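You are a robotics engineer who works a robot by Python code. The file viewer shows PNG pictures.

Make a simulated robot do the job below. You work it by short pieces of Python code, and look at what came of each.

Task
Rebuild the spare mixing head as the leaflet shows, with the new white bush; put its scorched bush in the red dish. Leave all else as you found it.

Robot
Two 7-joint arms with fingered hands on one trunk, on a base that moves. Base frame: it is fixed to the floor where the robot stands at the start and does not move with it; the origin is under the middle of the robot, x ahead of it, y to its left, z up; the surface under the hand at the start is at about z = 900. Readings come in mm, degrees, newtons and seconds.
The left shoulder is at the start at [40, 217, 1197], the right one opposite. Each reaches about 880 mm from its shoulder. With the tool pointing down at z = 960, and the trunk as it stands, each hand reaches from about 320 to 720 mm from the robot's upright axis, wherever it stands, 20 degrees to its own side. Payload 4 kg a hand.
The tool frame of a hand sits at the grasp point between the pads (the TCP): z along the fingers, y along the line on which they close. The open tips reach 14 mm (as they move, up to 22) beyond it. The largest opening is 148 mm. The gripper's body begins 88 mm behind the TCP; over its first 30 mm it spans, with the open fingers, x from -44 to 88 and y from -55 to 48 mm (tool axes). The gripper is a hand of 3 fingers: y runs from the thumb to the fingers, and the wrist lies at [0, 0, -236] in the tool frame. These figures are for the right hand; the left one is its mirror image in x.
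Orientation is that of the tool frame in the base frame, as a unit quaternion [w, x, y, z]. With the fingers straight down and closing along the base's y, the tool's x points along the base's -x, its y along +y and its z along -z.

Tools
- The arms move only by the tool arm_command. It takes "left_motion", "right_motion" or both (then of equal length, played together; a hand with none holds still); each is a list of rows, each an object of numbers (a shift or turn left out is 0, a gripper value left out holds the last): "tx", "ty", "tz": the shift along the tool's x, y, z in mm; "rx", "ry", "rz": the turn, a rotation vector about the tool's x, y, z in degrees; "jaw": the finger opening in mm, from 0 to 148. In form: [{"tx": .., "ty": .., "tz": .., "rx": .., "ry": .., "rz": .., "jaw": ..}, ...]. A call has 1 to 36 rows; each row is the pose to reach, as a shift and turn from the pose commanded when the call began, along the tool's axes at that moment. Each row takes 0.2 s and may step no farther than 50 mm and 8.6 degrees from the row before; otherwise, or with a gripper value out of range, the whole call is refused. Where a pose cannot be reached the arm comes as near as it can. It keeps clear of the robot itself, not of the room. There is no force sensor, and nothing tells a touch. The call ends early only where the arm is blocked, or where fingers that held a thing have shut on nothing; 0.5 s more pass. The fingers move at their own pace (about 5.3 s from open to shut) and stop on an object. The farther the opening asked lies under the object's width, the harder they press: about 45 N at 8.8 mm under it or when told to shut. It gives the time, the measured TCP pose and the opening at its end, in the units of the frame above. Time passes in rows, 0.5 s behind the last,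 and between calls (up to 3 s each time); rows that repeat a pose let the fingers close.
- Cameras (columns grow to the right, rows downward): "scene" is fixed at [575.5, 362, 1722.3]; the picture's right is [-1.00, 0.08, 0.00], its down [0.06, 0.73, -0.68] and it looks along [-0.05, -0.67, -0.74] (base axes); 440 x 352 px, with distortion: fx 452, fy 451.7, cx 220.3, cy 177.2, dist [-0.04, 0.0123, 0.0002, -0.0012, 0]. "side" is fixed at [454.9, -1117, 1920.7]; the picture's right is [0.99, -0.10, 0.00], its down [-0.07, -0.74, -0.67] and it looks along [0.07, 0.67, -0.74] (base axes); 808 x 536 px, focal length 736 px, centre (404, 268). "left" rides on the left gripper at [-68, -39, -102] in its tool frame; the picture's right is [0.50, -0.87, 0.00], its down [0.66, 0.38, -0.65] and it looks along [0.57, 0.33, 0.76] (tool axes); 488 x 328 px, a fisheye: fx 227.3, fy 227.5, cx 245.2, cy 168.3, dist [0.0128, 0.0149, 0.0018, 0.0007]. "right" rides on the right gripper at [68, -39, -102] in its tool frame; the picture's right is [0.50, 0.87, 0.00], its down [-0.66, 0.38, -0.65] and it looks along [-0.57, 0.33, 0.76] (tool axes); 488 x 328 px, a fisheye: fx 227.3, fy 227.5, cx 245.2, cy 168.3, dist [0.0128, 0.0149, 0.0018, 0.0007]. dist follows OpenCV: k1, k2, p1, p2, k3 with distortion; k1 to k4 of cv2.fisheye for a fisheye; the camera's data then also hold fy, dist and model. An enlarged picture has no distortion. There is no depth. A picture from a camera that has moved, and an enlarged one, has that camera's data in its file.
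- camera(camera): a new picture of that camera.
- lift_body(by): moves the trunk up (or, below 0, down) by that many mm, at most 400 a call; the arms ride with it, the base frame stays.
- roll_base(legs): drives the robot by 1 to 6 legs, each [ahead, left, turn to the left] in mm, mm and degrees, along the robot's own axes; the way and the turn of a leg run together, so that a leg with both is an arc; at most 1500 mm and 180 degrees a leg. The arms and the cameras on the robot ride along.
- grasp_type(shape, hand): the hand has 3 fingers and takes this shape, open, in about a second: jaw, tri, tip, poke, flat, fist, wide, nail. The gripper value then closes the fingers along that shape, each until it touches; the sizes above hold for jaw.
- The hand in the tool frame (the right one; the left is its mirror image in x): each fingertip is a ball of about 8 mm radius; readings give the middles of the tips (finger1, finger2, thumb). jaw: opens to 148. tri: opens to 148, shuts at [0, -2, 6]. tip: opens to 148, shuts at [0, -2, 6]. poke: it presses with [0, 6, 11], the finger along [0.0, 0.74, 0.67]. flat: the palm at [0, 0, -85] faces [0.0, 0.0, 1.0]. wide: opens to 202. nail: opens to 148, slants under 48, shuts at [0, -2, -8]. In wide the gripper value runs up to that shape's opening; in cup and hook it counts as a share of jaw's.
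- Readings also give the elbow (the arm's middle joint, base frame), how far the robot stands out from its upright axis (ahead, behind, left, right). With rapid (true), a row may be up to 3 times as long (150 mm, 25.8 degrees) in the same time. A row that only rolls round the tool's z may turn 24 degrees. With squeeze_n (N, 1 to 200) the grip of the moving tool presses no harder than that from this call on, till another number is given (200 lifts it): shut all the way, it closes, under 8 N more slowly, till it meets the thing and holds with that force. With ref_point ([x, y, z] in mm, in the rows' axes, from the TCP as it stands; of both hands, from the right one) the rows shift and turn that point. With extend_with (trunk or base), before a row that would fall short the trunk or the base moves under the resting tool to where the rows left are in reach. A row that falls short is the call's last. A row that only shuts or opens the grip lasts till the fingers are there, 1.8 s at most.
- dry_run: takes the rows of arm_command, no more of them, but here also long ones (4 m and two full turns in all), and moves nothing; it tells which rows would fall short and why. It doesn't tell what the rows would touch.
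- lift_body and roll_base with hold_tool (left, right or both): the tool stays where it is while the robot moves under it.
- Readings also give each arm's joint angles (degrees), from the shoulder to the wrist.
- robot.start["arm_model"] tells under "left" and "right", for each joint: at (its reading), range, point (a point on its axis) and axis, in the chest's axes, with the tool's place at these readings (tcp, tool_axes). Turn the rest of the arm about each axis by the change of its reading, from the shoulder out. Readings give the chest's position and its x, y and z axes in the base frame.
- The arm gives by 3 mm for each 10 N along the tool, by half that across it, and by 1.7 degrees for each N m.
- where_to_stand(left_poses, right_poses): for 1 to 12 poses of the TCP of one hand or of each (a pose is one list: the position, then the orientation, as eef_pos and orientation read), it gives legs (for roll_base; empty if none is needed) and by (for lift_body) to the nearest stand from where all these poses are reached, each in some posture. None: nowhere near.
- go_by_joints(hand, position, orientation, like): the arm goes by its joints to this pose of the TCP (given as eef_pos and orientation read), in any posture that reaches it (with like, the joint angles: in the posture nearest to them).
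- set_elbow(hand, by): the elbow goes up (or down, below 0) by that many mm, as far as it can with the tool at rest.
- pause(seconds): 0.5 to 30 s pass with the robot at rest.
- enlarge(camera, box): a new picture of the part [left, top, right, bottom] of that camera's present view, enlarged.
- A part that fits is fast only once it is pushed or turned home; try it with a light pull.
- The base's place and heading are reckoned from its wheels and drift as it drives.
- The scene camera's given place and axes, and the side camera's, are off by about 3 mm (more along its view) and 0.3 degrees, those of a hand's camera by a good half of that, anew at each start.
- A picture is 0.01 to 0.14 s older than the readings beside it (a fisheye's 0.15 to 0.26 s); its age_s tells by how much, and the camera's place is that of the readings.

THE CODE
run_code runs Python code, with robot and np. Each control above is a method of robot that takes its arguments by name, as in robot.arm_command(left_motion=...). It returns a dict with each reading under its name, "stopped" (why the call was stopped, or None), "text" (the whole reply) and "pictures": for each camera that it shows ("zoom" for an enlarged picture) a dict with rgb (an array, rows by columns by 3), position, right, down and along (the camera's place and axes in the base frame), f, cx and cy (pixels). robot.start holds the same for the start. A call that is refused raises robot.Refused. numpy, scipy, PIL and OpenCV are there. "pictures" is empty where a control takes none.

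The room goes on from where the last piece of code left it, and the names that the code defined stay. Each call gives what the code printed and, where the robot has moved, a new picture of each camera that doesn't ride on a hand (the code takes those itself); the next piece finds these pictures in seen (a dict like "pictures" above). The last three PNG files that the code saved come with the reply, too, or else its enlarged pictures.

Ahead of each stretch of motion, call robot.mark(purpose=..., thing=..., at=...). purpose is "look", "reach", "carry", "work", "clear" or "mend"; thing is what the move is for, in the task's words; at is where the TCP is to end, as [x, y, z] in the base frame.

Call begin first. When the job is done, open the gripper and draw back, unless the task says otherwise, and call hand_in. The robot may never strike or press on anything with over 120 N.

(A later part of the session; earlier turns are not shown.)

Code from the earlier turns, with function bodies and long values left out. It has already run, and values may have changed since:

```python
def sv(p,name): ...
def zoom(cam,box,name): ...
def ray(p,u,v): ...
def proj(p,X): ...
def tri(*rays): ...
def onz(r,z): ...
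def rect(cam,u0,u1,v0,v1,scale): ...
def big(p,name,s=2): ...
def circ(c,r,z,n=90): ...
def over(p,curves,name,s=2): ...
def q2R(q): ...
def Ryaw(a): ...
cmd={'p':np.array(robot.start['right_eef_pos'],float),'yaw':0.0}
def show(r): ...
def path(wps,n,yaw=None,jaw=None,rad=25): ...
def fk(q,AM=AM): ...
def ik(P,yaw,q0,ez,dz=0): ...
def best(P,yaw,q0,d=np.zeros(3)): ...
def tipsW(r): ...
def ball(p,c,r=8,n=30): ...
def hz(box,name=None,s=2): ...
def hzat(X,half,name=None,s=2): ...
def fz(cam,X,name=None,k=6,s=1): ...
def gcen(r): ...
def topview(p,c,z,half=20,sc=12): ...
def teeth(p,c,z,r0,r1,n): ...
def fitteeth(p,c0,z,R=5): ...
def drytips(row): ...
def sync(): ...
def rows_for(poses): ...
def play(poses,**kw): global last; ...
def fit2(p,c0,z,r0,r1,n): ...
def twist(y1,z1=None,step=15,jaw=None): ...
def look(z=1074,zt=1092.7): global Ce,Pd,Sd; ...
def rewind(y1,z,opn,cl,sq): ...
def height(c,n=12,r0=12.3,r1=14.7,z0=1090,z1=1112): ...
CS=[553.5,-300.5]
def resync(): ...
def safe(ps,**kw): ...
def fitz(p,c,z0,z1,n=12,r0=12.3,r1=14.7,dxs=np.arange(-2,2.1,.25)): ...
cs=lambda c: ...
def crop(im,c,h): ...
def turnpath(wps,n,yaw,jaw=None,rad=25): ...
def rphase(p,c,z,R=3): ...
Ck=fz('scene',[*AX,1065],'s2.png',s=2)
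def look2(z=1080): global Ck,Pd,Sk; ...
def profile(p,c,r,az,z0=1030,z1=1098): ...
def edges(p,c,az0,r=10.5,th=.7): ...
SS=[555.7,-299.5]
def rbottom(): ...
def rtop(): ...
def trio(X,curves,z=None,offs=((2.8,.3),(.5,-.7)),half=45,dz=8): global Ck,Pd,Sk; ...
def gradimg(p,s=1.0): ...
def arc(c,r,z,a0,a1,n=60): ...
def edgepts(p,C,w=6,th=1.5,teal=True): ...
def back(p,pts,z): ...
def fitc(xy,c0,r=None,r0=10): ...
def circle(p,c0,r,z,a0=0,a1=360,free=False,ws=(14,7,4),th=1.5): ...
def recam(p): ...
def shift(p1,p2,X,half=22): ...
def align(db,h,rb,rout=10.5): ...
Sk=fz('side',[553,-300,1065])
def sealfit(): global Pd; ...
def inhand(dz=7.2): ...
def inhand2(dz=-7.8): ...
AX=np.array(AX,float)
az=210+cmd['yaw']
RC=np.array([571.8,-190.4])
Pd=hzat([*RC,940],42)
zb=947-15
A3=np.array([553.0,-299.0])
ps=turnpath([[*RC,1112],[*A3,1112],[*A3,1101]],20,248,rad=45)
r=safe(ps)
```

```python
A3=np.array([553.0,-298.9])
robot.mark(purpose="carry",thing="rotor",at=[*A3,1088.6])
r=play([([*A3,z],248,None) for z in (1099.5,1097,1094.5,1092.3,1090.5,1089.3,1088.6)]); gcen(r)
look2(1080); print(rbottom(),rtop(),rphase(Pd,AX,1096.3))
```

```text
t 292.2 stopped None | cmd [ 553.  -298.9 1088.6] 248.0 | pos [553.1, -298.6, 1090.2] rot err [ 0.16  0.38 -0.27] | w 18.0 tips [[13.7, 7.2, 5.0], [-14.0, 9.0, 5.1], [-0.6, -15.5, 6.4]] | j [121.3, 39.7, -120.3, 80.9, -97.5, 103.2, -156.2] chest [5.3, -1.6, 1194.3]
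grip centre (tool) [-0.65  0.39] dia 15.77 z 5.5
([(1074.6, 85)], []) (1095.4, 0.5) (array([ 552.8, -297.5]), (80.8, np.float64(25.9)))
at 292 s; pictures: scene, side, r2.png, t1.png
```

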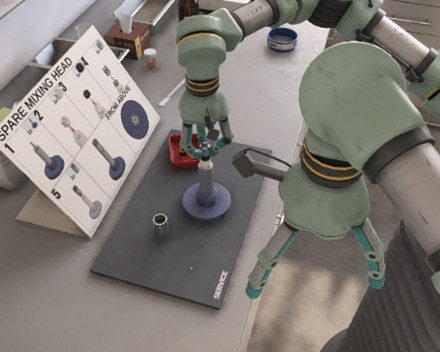

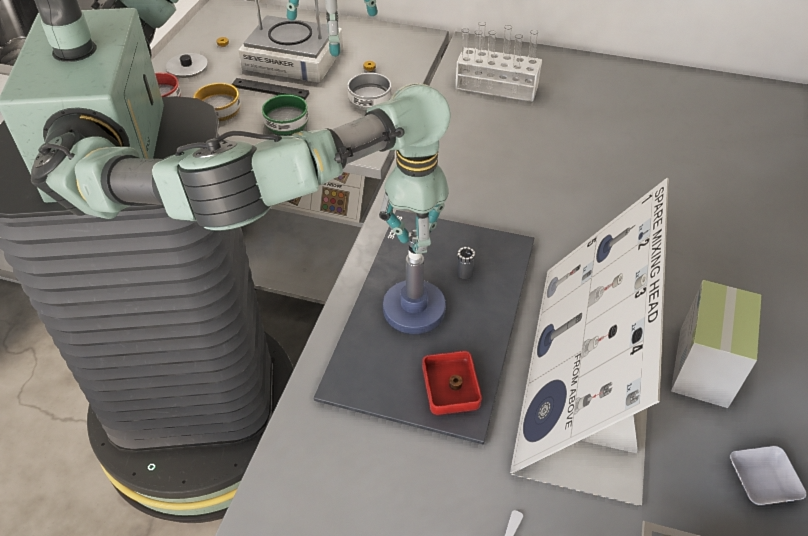

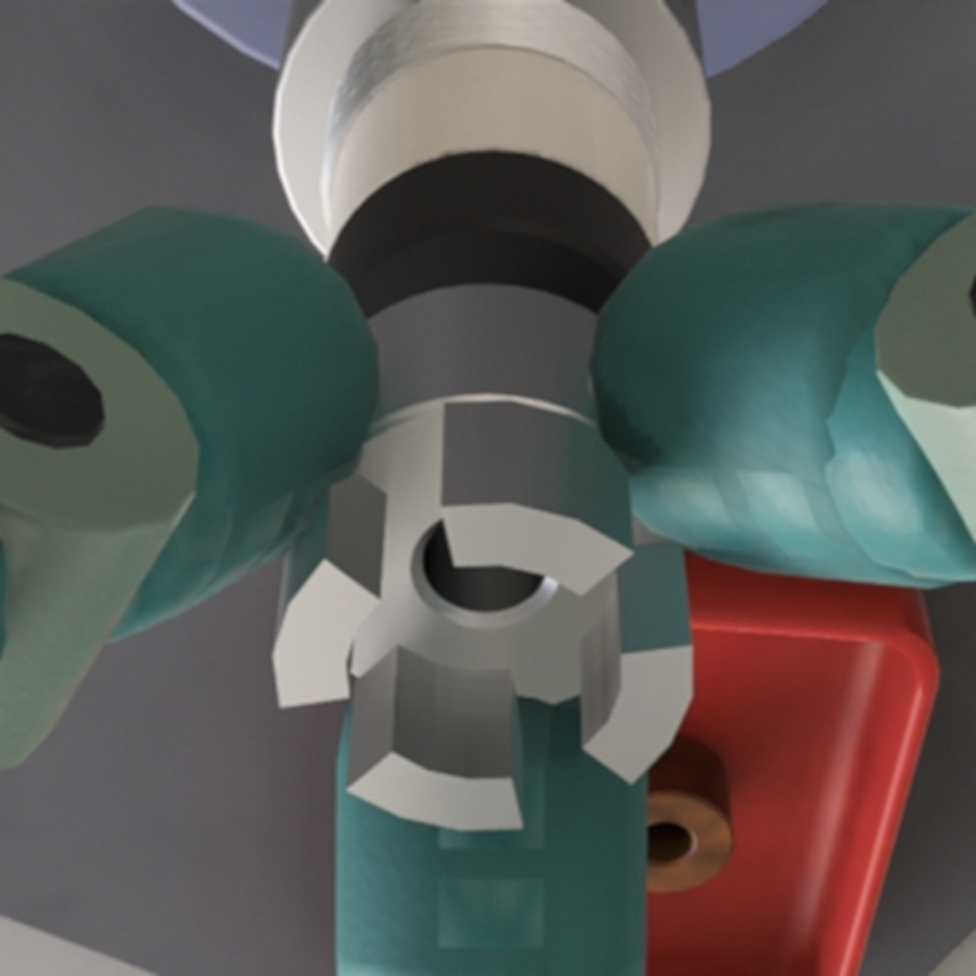

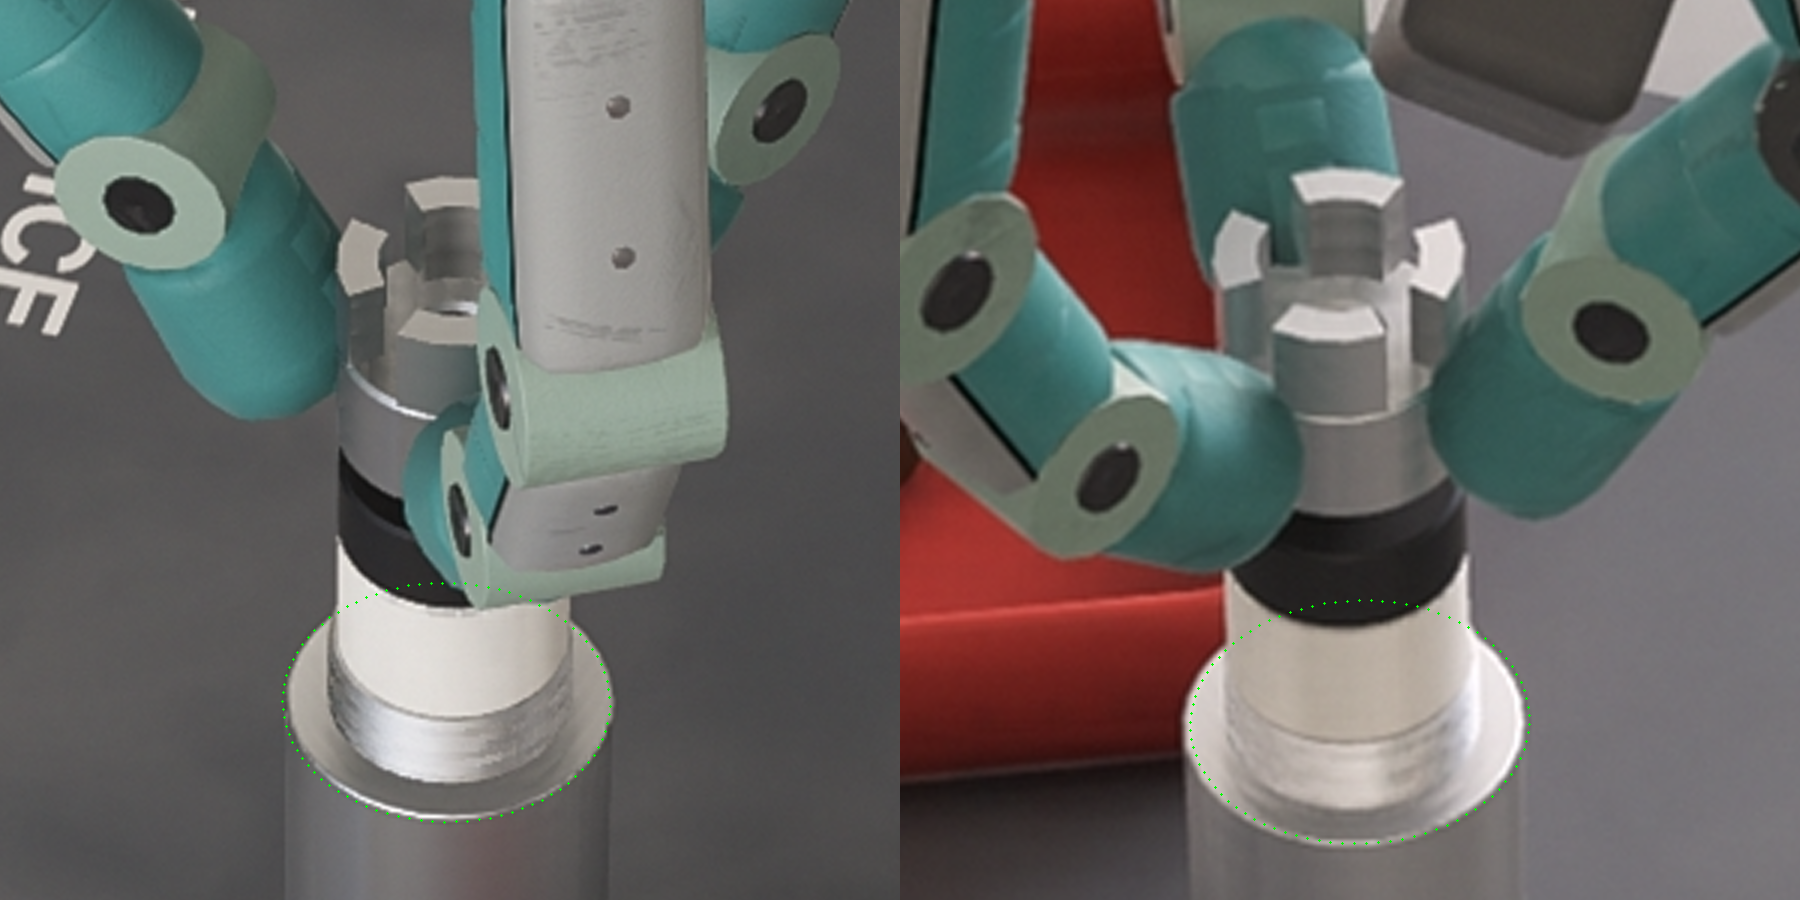

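```python
AX=np.array([553.1,-299.1])
robot.mark(purpose="work",thing="rotor",at=[*AX,1085.5])
r=play(twist(-72,1087.9,18)); gcen(r)
look2(1080); print(rbottom(),rtop(),rphase(Pd,AX,1095.4)); print(edges(Sk,SS,263))
```

```text
t 296.6 stopped None | cmd [ 553.1 -299.1 1087.9] -72.0 | pos [553.6, -298.8, 1089.5] rot err [ 0.07  0.09 -0.18] | w 18.5 tips [[12.5, 7.2, 5.5], [-14.0, 9.0, 5.1], [-0.6, -15.5, 6.4]] | j [110.8, 42.9, -101.1, 81.3, -115.0, 117.3, 160.4] chest [5.0, -1.6, 1194.3]
grip centre (tool) [-1.3   0.03] dia 15.1 z 5.67
([], [1046.4]) (1094.4, 0.5) (array([ 552.1, -298.6]), (31.3, np.float64(20.3)))
[(1034.4, 140), (1035.1, -162), (1036.0, 9), (1038.5, -8), (1039.4, 145), (1040.5, 10), (1045.4, -12), (1046.5, 13), (1047.5, -69), (1048.3, 90), (1061.3, -28), (1062.6, -218), (1063.6, 9), (1070.6, 17), (1071.6, -44), (1074.6, 113), (1084.8, -7), (1085.7, 146), (1086.8, -138), (1093.1, -56), (1095.5, 9)]
at 297 s; pictures: scene, side, r2.png, t1.png
```

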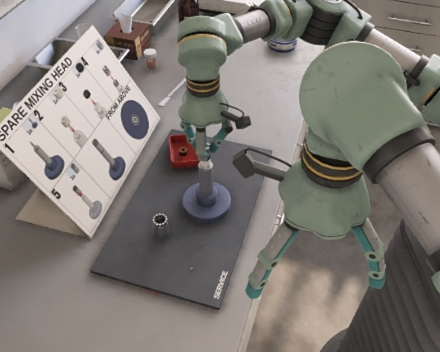

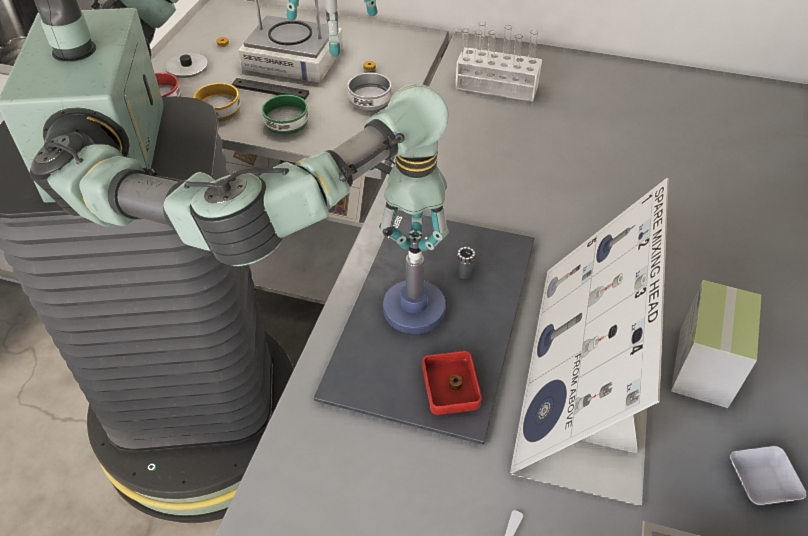

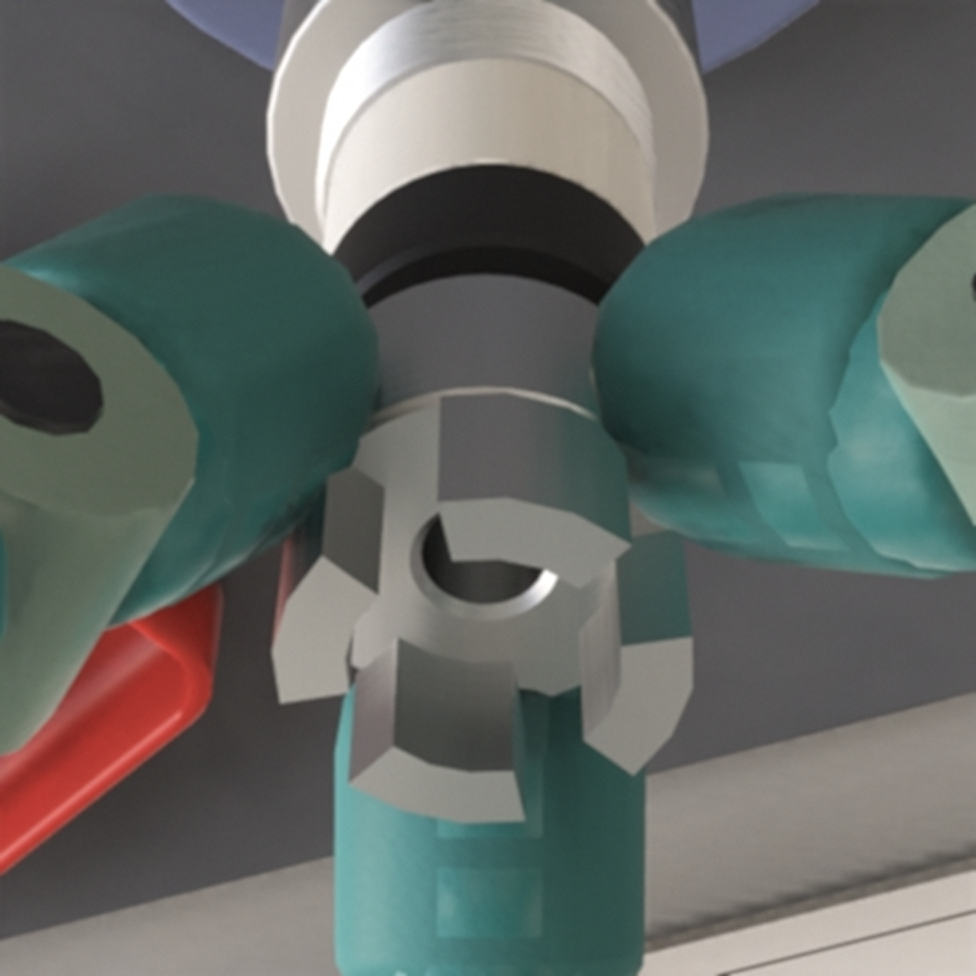

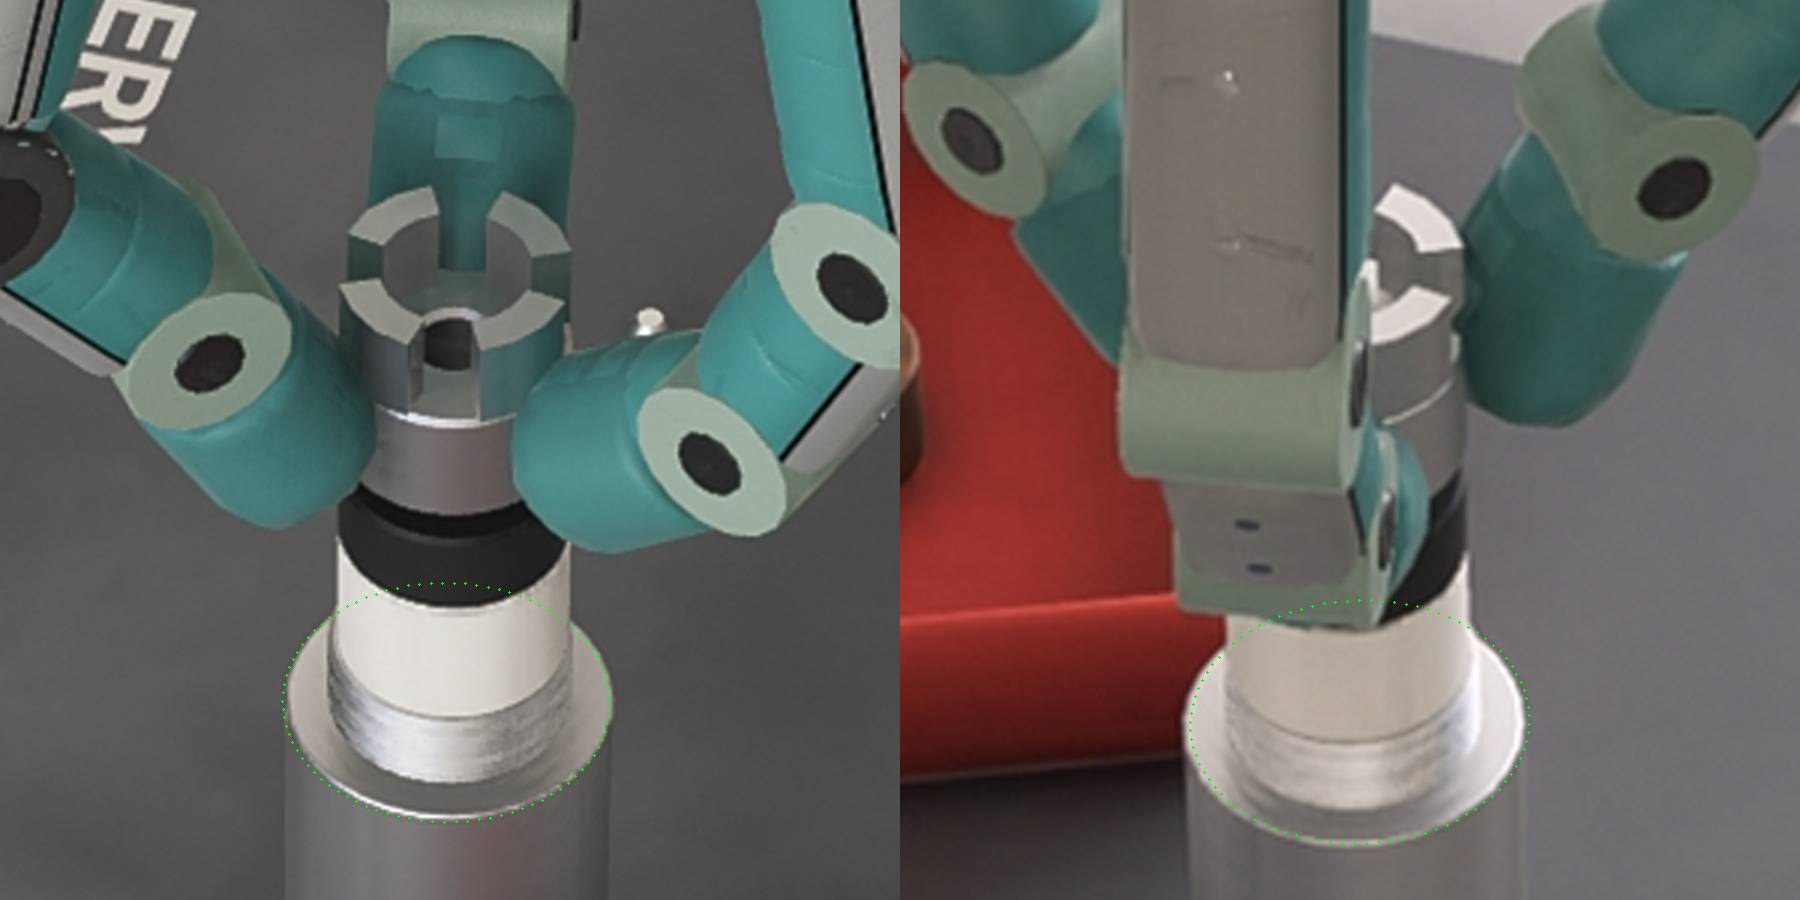

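```python
robot.mark(purpose="work",thing="rotor",at=[*AX,1085.5])
for z in (1088.0,1087.1):
    r=rewind(250,z,32,12,8); c=gcen(r)
    Pd=hzat([*AX,1080],45); print('  before',rbottom(),rtop(),rphase(Pd,AX,z+7.4))
    assert np.linalg.norm(c)<2.8 and r['right_grip_width']>15
    r=play(twist(-72,z-1.1,18)); c=gcen(r)
    look2(1080); print('  after',rphase(Pd,AX,z+6.5),[e for e in edges(Sk,SS,263) if 1060<e[0]<1088])
    assert np.linalg.norm(c)<2.8 and r['right_grip_width']>15
```

```text
t 302.3 stopped None | cmd [ 553.1 -299.1 1088. ] 250.0 | pos [553.6, -298.6, 1087.7] rot err [0.25 0.04 0.05] | w 19.0 tips [[13.6, 8.0, 4.9], [-14.0, 9.0, 5.1], [-0.3, -17.7, 6.8]] | j [121.0, 40.0, -119.9, 81.2, -97.8, 103.0, -158.1] chest [5.4, -1.8, 1194.3]
grip centre (tool) [-0.54 -0.96] dia 17.48 z 5.6
  before ([(1073.7, 95)], []) (1094.4, 0.5) (array([ 551.6, -298.6]), (33.7, np.float64(29.1)))
t 306.7 stopped None | cmd [ 553.1 -299.1 1086.9] -72.0 | pos [553.5, -298.9, 1085.3] rot err [ 0.23  0.12 -0.02] | w 18.9 tips [[13.6, 8.0, 4.9], [-14.0, 9.0, 5.1], [-0.5, -16.6, 5.3]] | j [111.1, 43.0, -101.6, 81.5, -114.4, 116.6, 160.6] chest [4.8, -0.8, 1196.0]
grip centre (tool) [-0.52 -0.25] dia 16.7 z 5.1
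  after (array([ 552.6, -299.6]), (70.8, np.float64(18.3))) [(1061.3, -27), (1062.6, -220), (1063.6, 10), (1070.6, 15), (1071.7, -43), (1073.7, 117), (1074.6, -9), (1084.8, 152), (1085.5, -145)]
t 312.5 stopped None | cmd [ 553.1 -299.1 1087.1] 250.0 | pos [553.7, -298.8, 1085.3] rot err [0.03 0.16 0.05] | w 19.7 tips [[13.8, 8.5, 5.3], [-15.6, 8.1, 5.0], [-0.2, -17.2, 4.9]] | j [121.1, 39.9, -120.1, 81.3, -97.7, 103.0, -158.1] chest [4.8, -0.6, 1195.9]
grip centre (tool) [-0.78 -0.22] dia 17.98 z 5.07
  before ([(1072.8, 102), (1083.6, 55)], []) (1093.4, 0.5) (array([ 552.6, -299.6]), (68.2, np.float64(27.1)))
t 316.9 stopped None | cmd [ 553.1 -299.1 1086. ] -72.0 | pos [553.2, -298.6, 1086.3] rot err [0.11 0.35 0.07] | w 19.2 tips [[12.0, 7.9, 6.7], [-15.6, 8.1, 5.0], [0.0, -15.7, 5.0]] | j [111.0, 42.7, -101.9, 81.2, -114.2, 116.5, 160.5] chest [5.5, -0.8, 1195.5]
grip centre (tool) [-1.86  0.1 ] dia 15.81 z 5.57
  after (array([ 552.6, -299.6]), (24.3, np.float64(20.3))) [(1061.3, -25), (1062.6, -219), (1063.6, 9), (1070.6, 15), (1071.7, -46), (1072.9, 117), (1073.8, -7), (1083.9, 135), (1085.1, -108)]
at 317 s; pictures: scene, side, r2.png, t1.png
```

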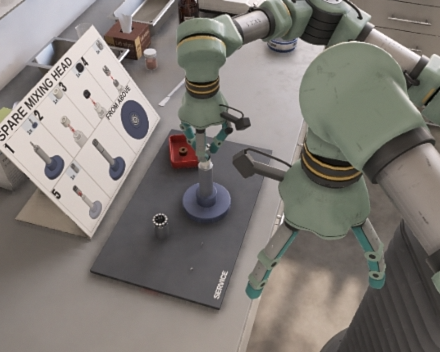

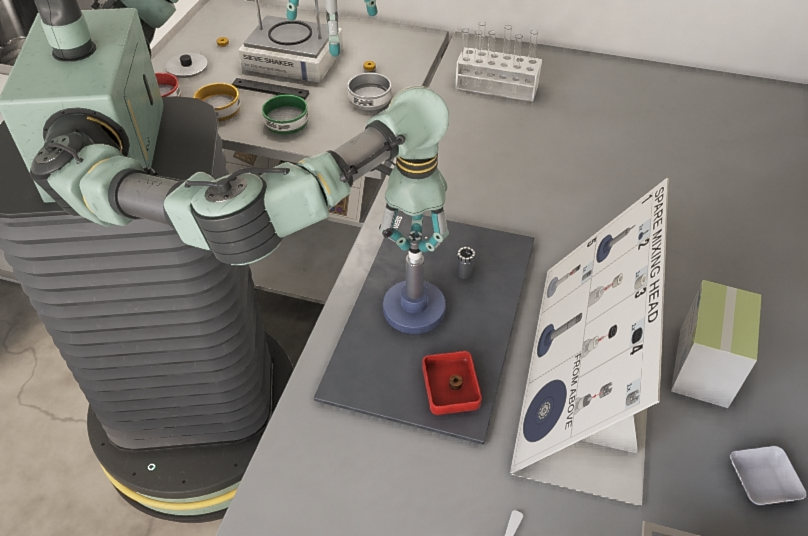

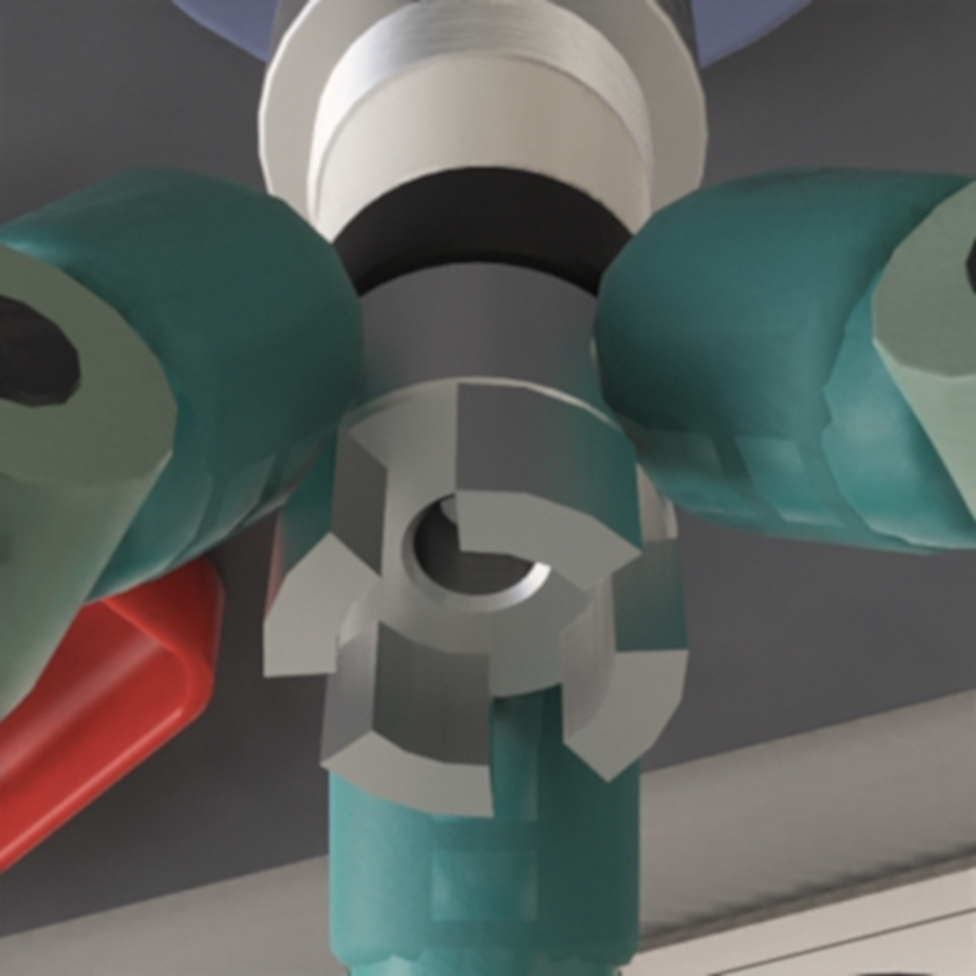

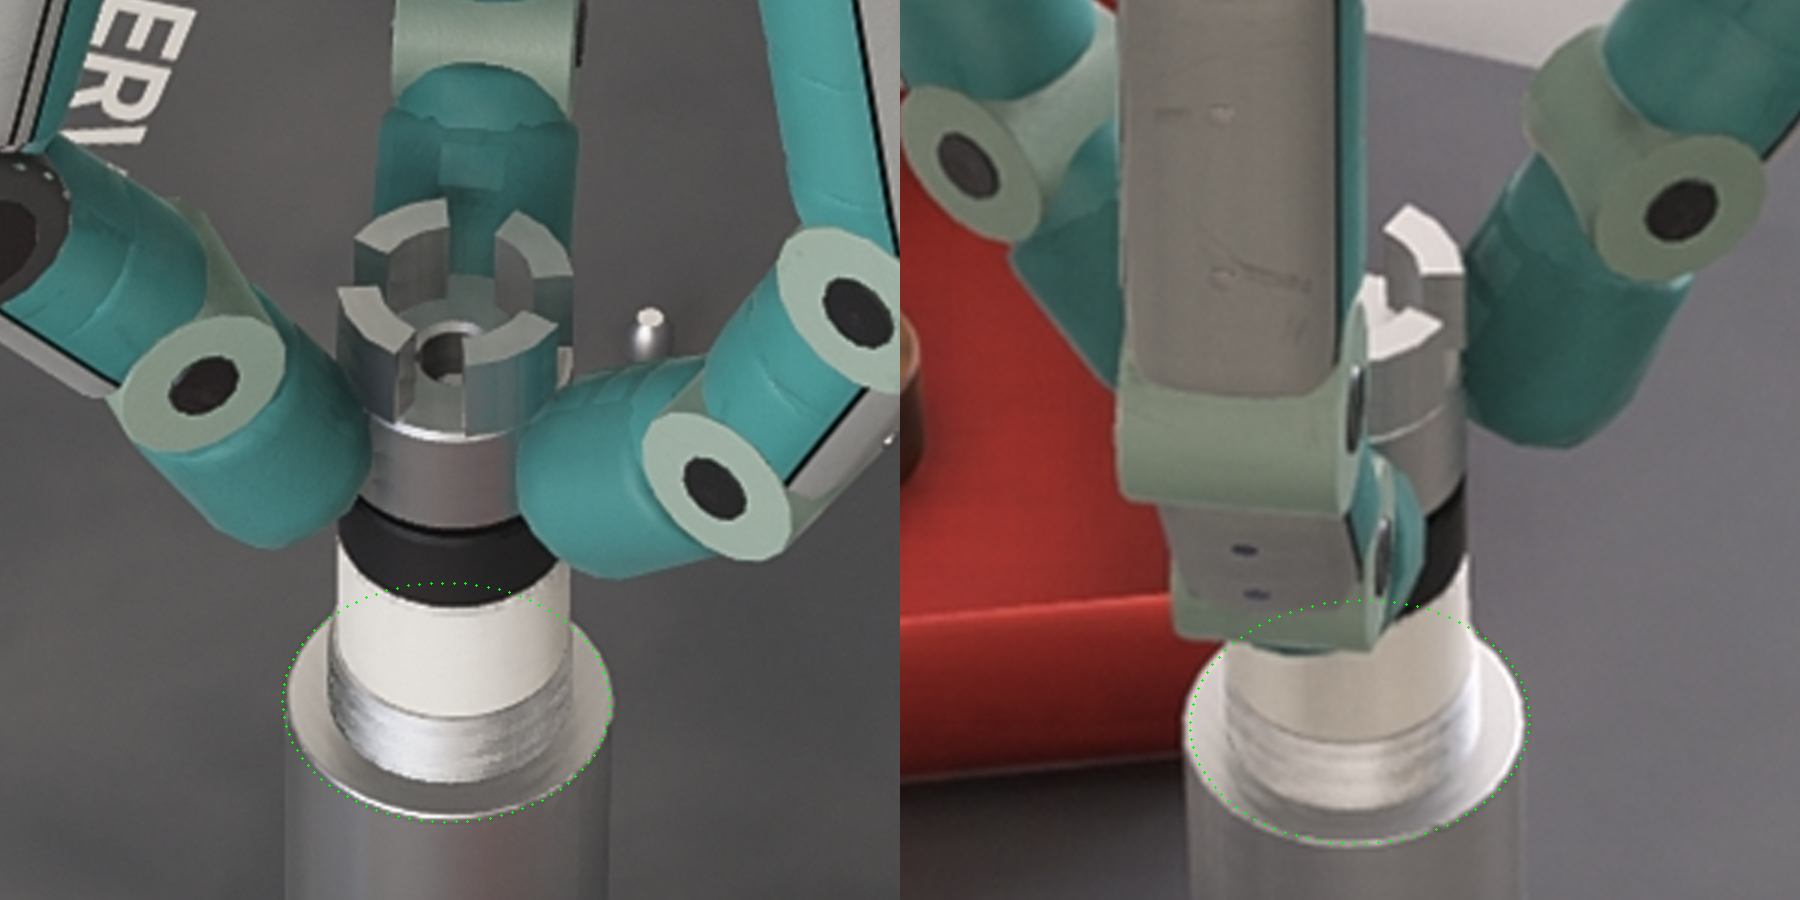

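```python
robot.mark(purpose="work",thing="rotor",at=[*AX,1085.0])
z=1086.5
r=rewind(250,z,32,12,8); c=gcen(r)
Pd=hzat([*AX,1080],45); print('  before',rbottom(),rtop(),rphase(Pd,AX,1093.6))
assert np.linalg.norm(c)<2.8 and r['right_grip_width']>15
r=play(twist(-72,z-1.0,18)); c=gcen(r)
look2(1080); print('  after',rphase(Pd,AX,1092.7),[e for e in edges(Sk,SS,263) if 1060<e[0]<1088])
```

```text
t 322.9 stopped None | cmd [ 553.1 -299.1 1086.5] 250.0 | pos [553.4, -298.6, 1086.6] rot err [0.09 0.07 0.21] | w 19.0 tips [[13.5, 8.6, 5.1], [-13.2, 8.1, 4.9], [0.0, -15.7, 5.0]] | j [121.0, 40.0, -120.0, 81.6, -97.8, 102.5, -157.7] chest [5.8, -1.2, 1195.5]
grip centre (tool) [0.31 0.03] dia 15.47 z 5.0
  before ([(1071.9, 108), (1082.8, 81)], []) (1092.6, 0.5) (array([ 552.6, -299.6]), (26.8, np.float64(25.8)))
t 327.3 stopped None | cmd [ 553.1 -299.1 1085.5] -72.0 | pos [552.7, -298.6, 1085.1] rot err [ 0.07  0.09 -0.02] | w 19.2 tips [[14.2, 8.3, 4.5], [-13.2, 8.1, 4.9], [0.0, -15.7, 5.0]] | j [111.5, 42.7, -103.0, 81.4, -113.2, 115.3, 161.2] chest [5.5, -1.3, 1195.9]
grip centre (tool) [0.56 0.17] dia 15.76 z 4.8
  after (array([ 552.6, -299.6]), (67.3, np.float64(17.9))) [(1061.3, -25), (1061.8, 7), (1062.6, -217), (1063.6, 9), (1070.6, 14), (1071.4, -19), (1072.1, 95), (1083.1, 146), (1083.8, -134)]
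at 327 s; pictures: scene, side, r2.png, t1.png
```

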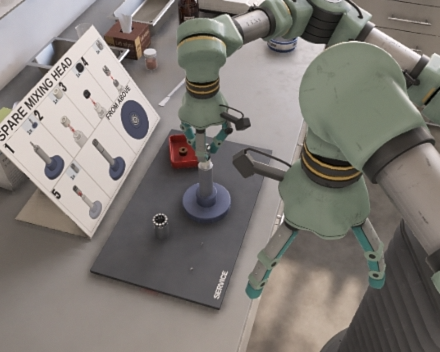

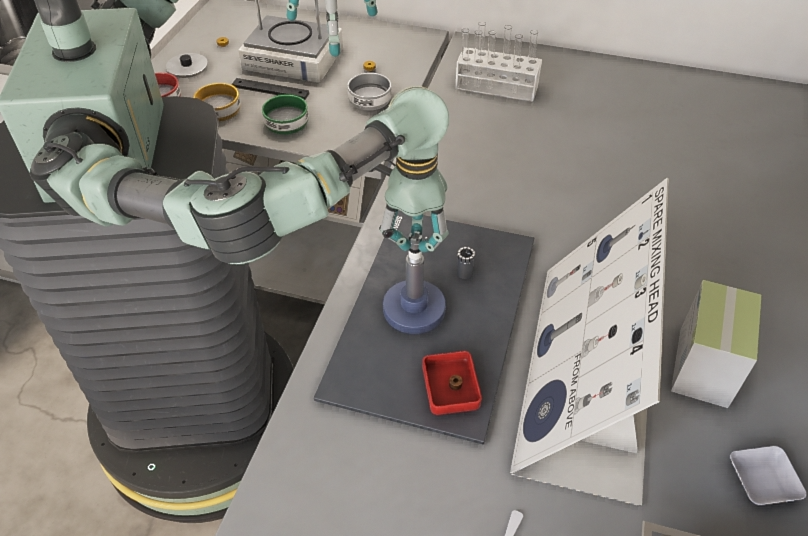

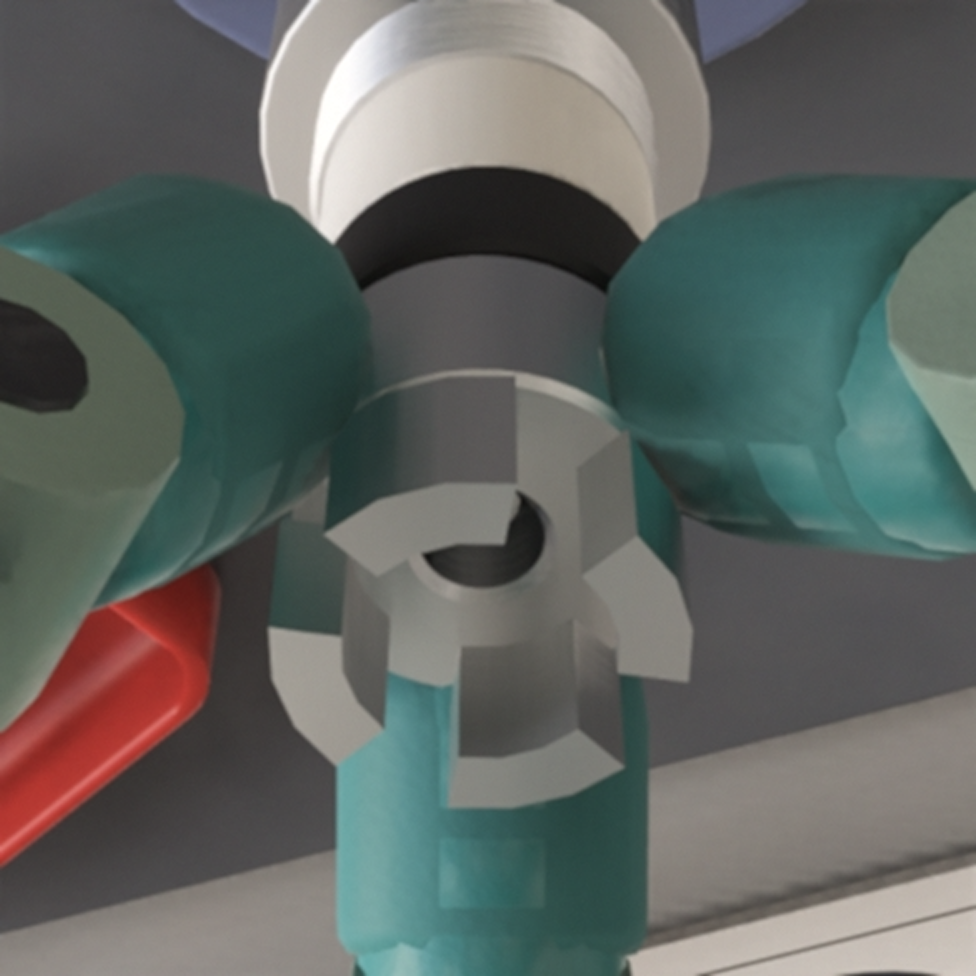

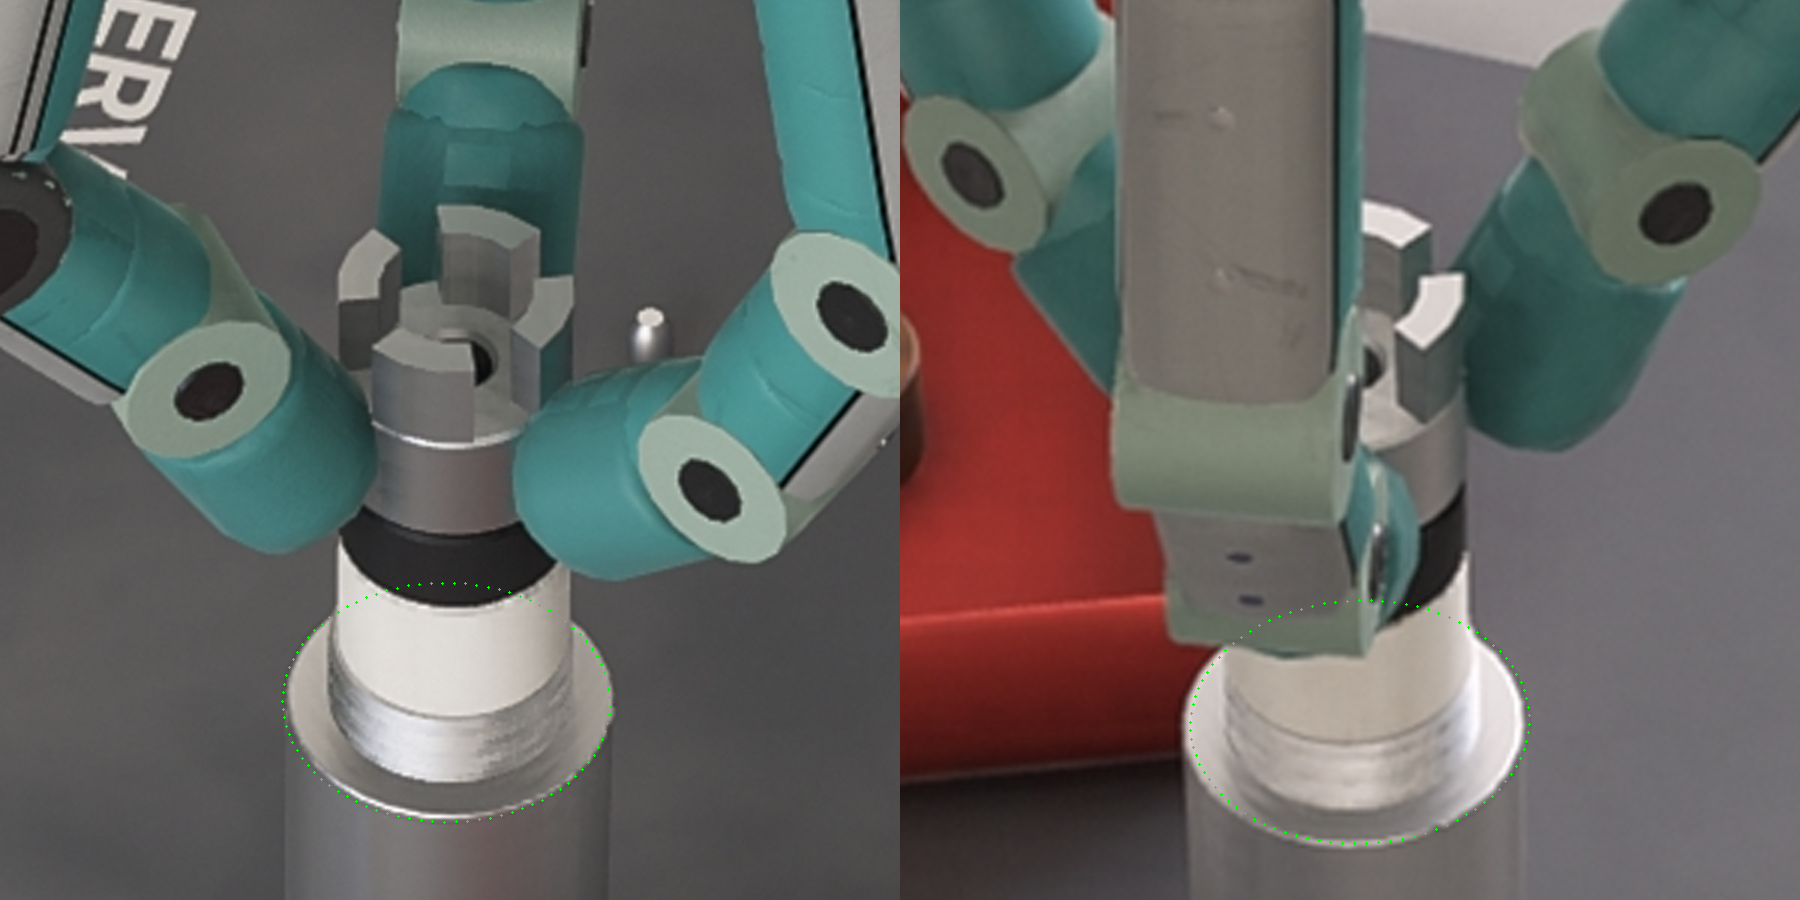

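```python
robot.mark(purpose="work",thing="rotor",at=[*AX,1085.0])
z=1085.6
r=rewind(250,z,32,10,16); c=gcen(r)
Pd=hzat([*AX,1080],45); print('  before',rbottom(),rtop(),rphase(Pd,AX,1092.7))
assert np.linalg.norm(c)<2.8 and r['right_grip_width']>15
r=play(twist(105,z-.4,15)); c=gcen(r)
look2(1080); print('  after',rbottom(),rtop(),rphase(Pd,AX,1092.3),rphase(Ck,CS,1091.4))
```

```text
t 333.1 stopped None | cmd [ 553.1 -299.1 1085.6] 250.0 | pos [554.1, -298.4, 1084.5] rot err [ 0.08  0.48 -0.04] | w 19.2 tips [[13.6, 6.0, 5.9], [-13.2, 8.1, 4.9], [0.0, -15.7, 5.0]] | j [121.0, 39.8, -120.4, 81.3, -97.4, 102.5, -157.8] chest [5.8, -1.0, 1195.9]
grip centre (tool) [-0.38 -0.35] dia 14.71 z 5.27
  before ([(1071.0, 113), (1082.0, 79)], [1046.3]) (1091.6, 0.5) (array([ 552.6, -299.6]), (65.0, np.float64(29.0)))
t 335.9 stopped None | cmd [ 553.1 -299.1 1085.2] 105.0 | pos [553.5, -299.6, 1085.4] rot err [ 0.07  0.09 -0.05] | w 18.7 tips [[13.3, 5.9, 5.8], [-14.0, 9.2, 4.8], [-0.2, -14.5, 5.3]] | j [118.1, 41.2, -114.9, 81.6, -102.3, 106.1, -13.0] chest [4.6, -1.8, 1195.6]
grip centre (tool) [-1.17  0.81] dia 14.67 z 5.3
  after ([(1070.6, 101), (1081.5, 67)], [1046.3]) (1091.2, 0.5) (array([ 552.6, -299.1]), (13.1, np.float64(16.0))) (array([ 554. , -300.5]), (14.8, np.float64(25.4)))
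at 336 s; pictures: scene, side, r2.png, t1.png
```

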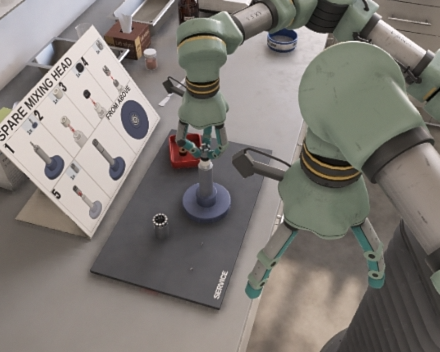

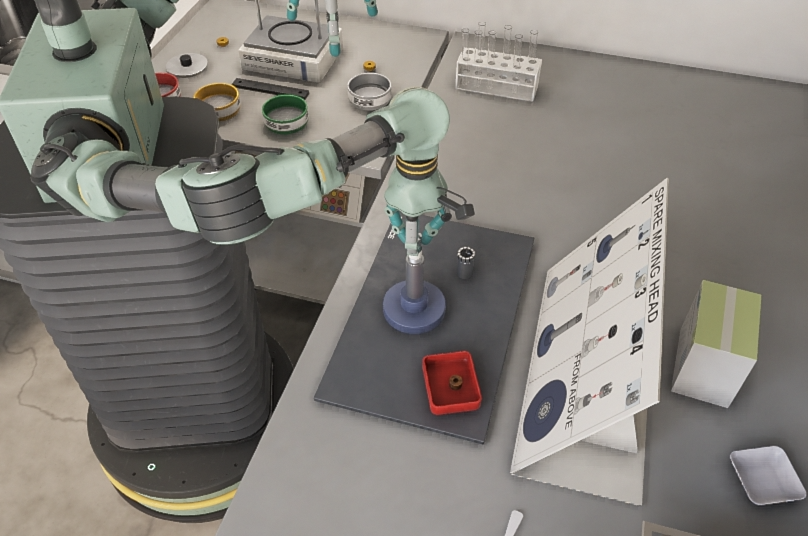

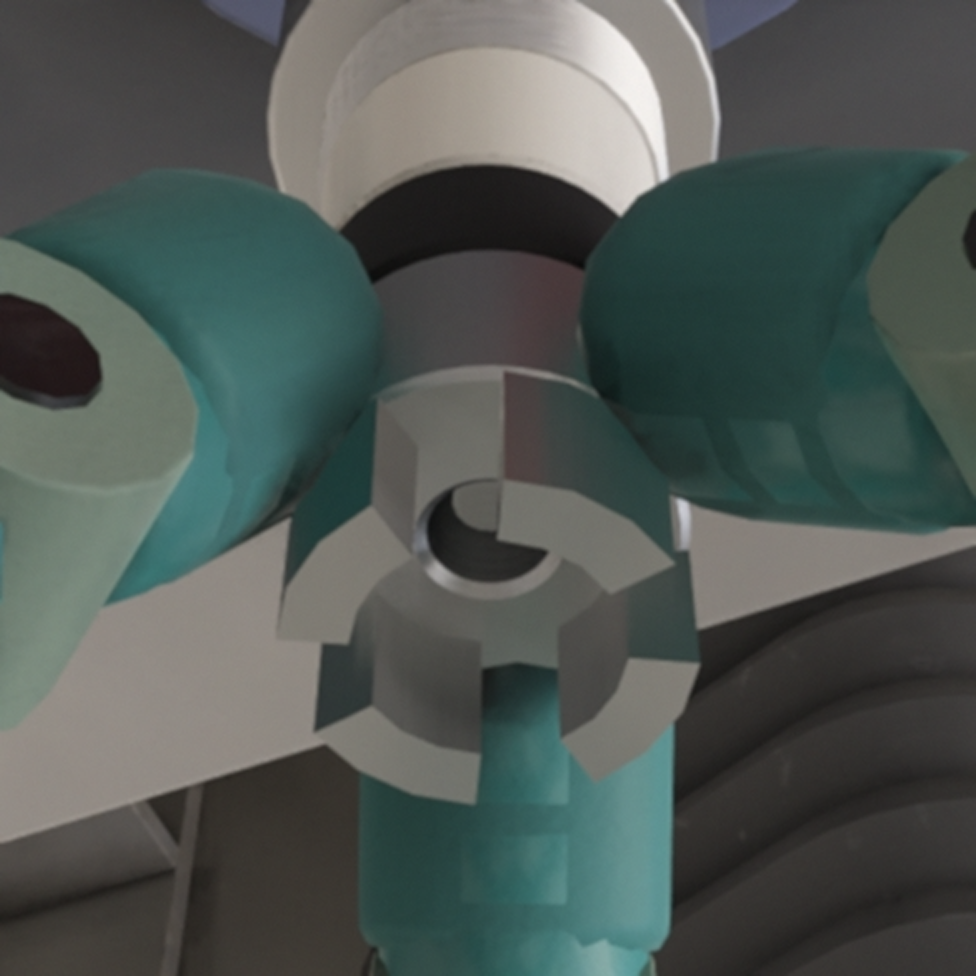

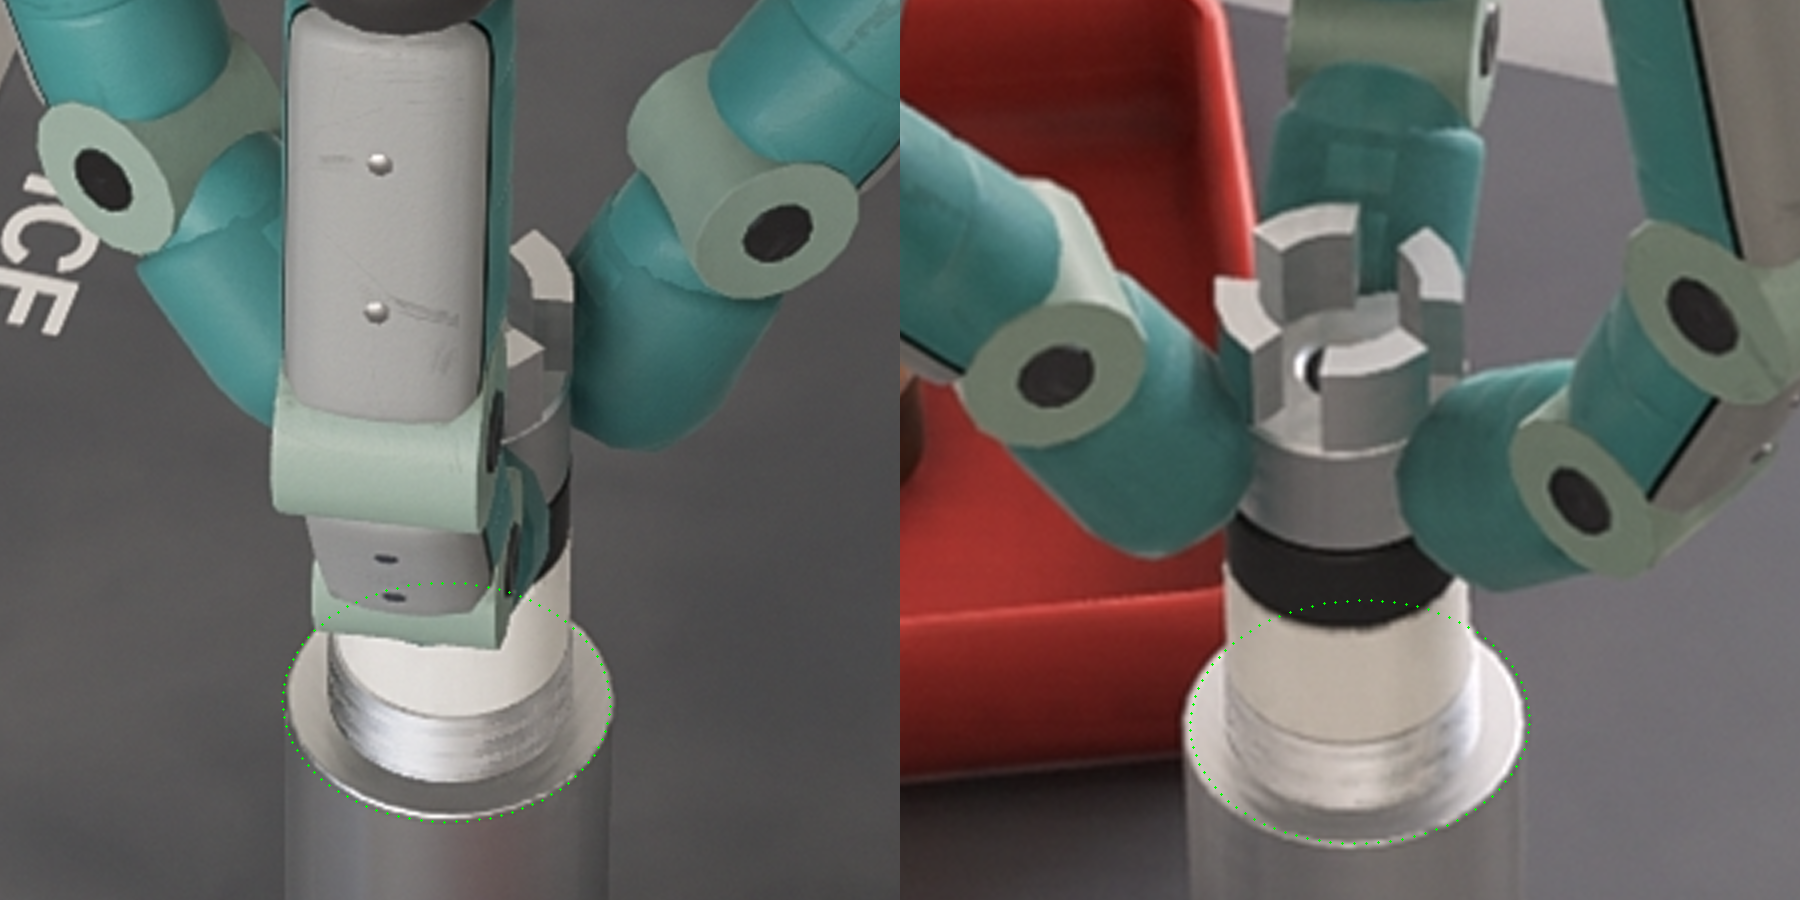

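```python
r=play(twist(70,1085.0,9)); c=gcen(r)
look2(1080); print('  after',rbottom(),rtop(),rphase(Pd,AX,1092.3),rphase(Sk,SS,1092.5)); print([e for e in edges(Sk,SS,263) if 1030<e[0]<1088])
```

```text
t 337.5 stopped None | cmd [ 553.1 -299.1 1085. ] 70.0 | pos [552.6, -298.8, 1083.5] rot err [0.   0.   0.21] | w 18.7 tips [[13.3, 5.9, 5.8], [-12.5, 8.5, 5.3], [-0.2, -14.5, 5.3]] | j [117.1, 41.6, -112.8, 81.8, -104.4, 107.9, 21.2] chest [4.7, -1.6, 1195.6]
grip centre (tool) [-0.3   0.23] dia 13.47 z 5.47
  after ([], [1046.3]) (1091.2, 1) (array([ 553.6, -299.6]), (88.6, np.float64(16.7))) (array([ 555.7, -299.5]), (0.0, np.float64(18.5)))
[(1034.4, 143), (1035.2, -157), (1036.1, 9), (1038.6, -7), (1039.5, 135), (1040.6, 16), (1042.6, -8), (1043.4, 9), (1045.5, -10), (1046.6, 10), (1047.6, -50), (1048.4, 67), (1061.3, -31), (1062.6, -210), (1063.6, 8), (1071.7, 43), (1082.6, 89), (1083.4, -84)]
at 338 s; pictures: scene, side, r2.png, t1.png
```

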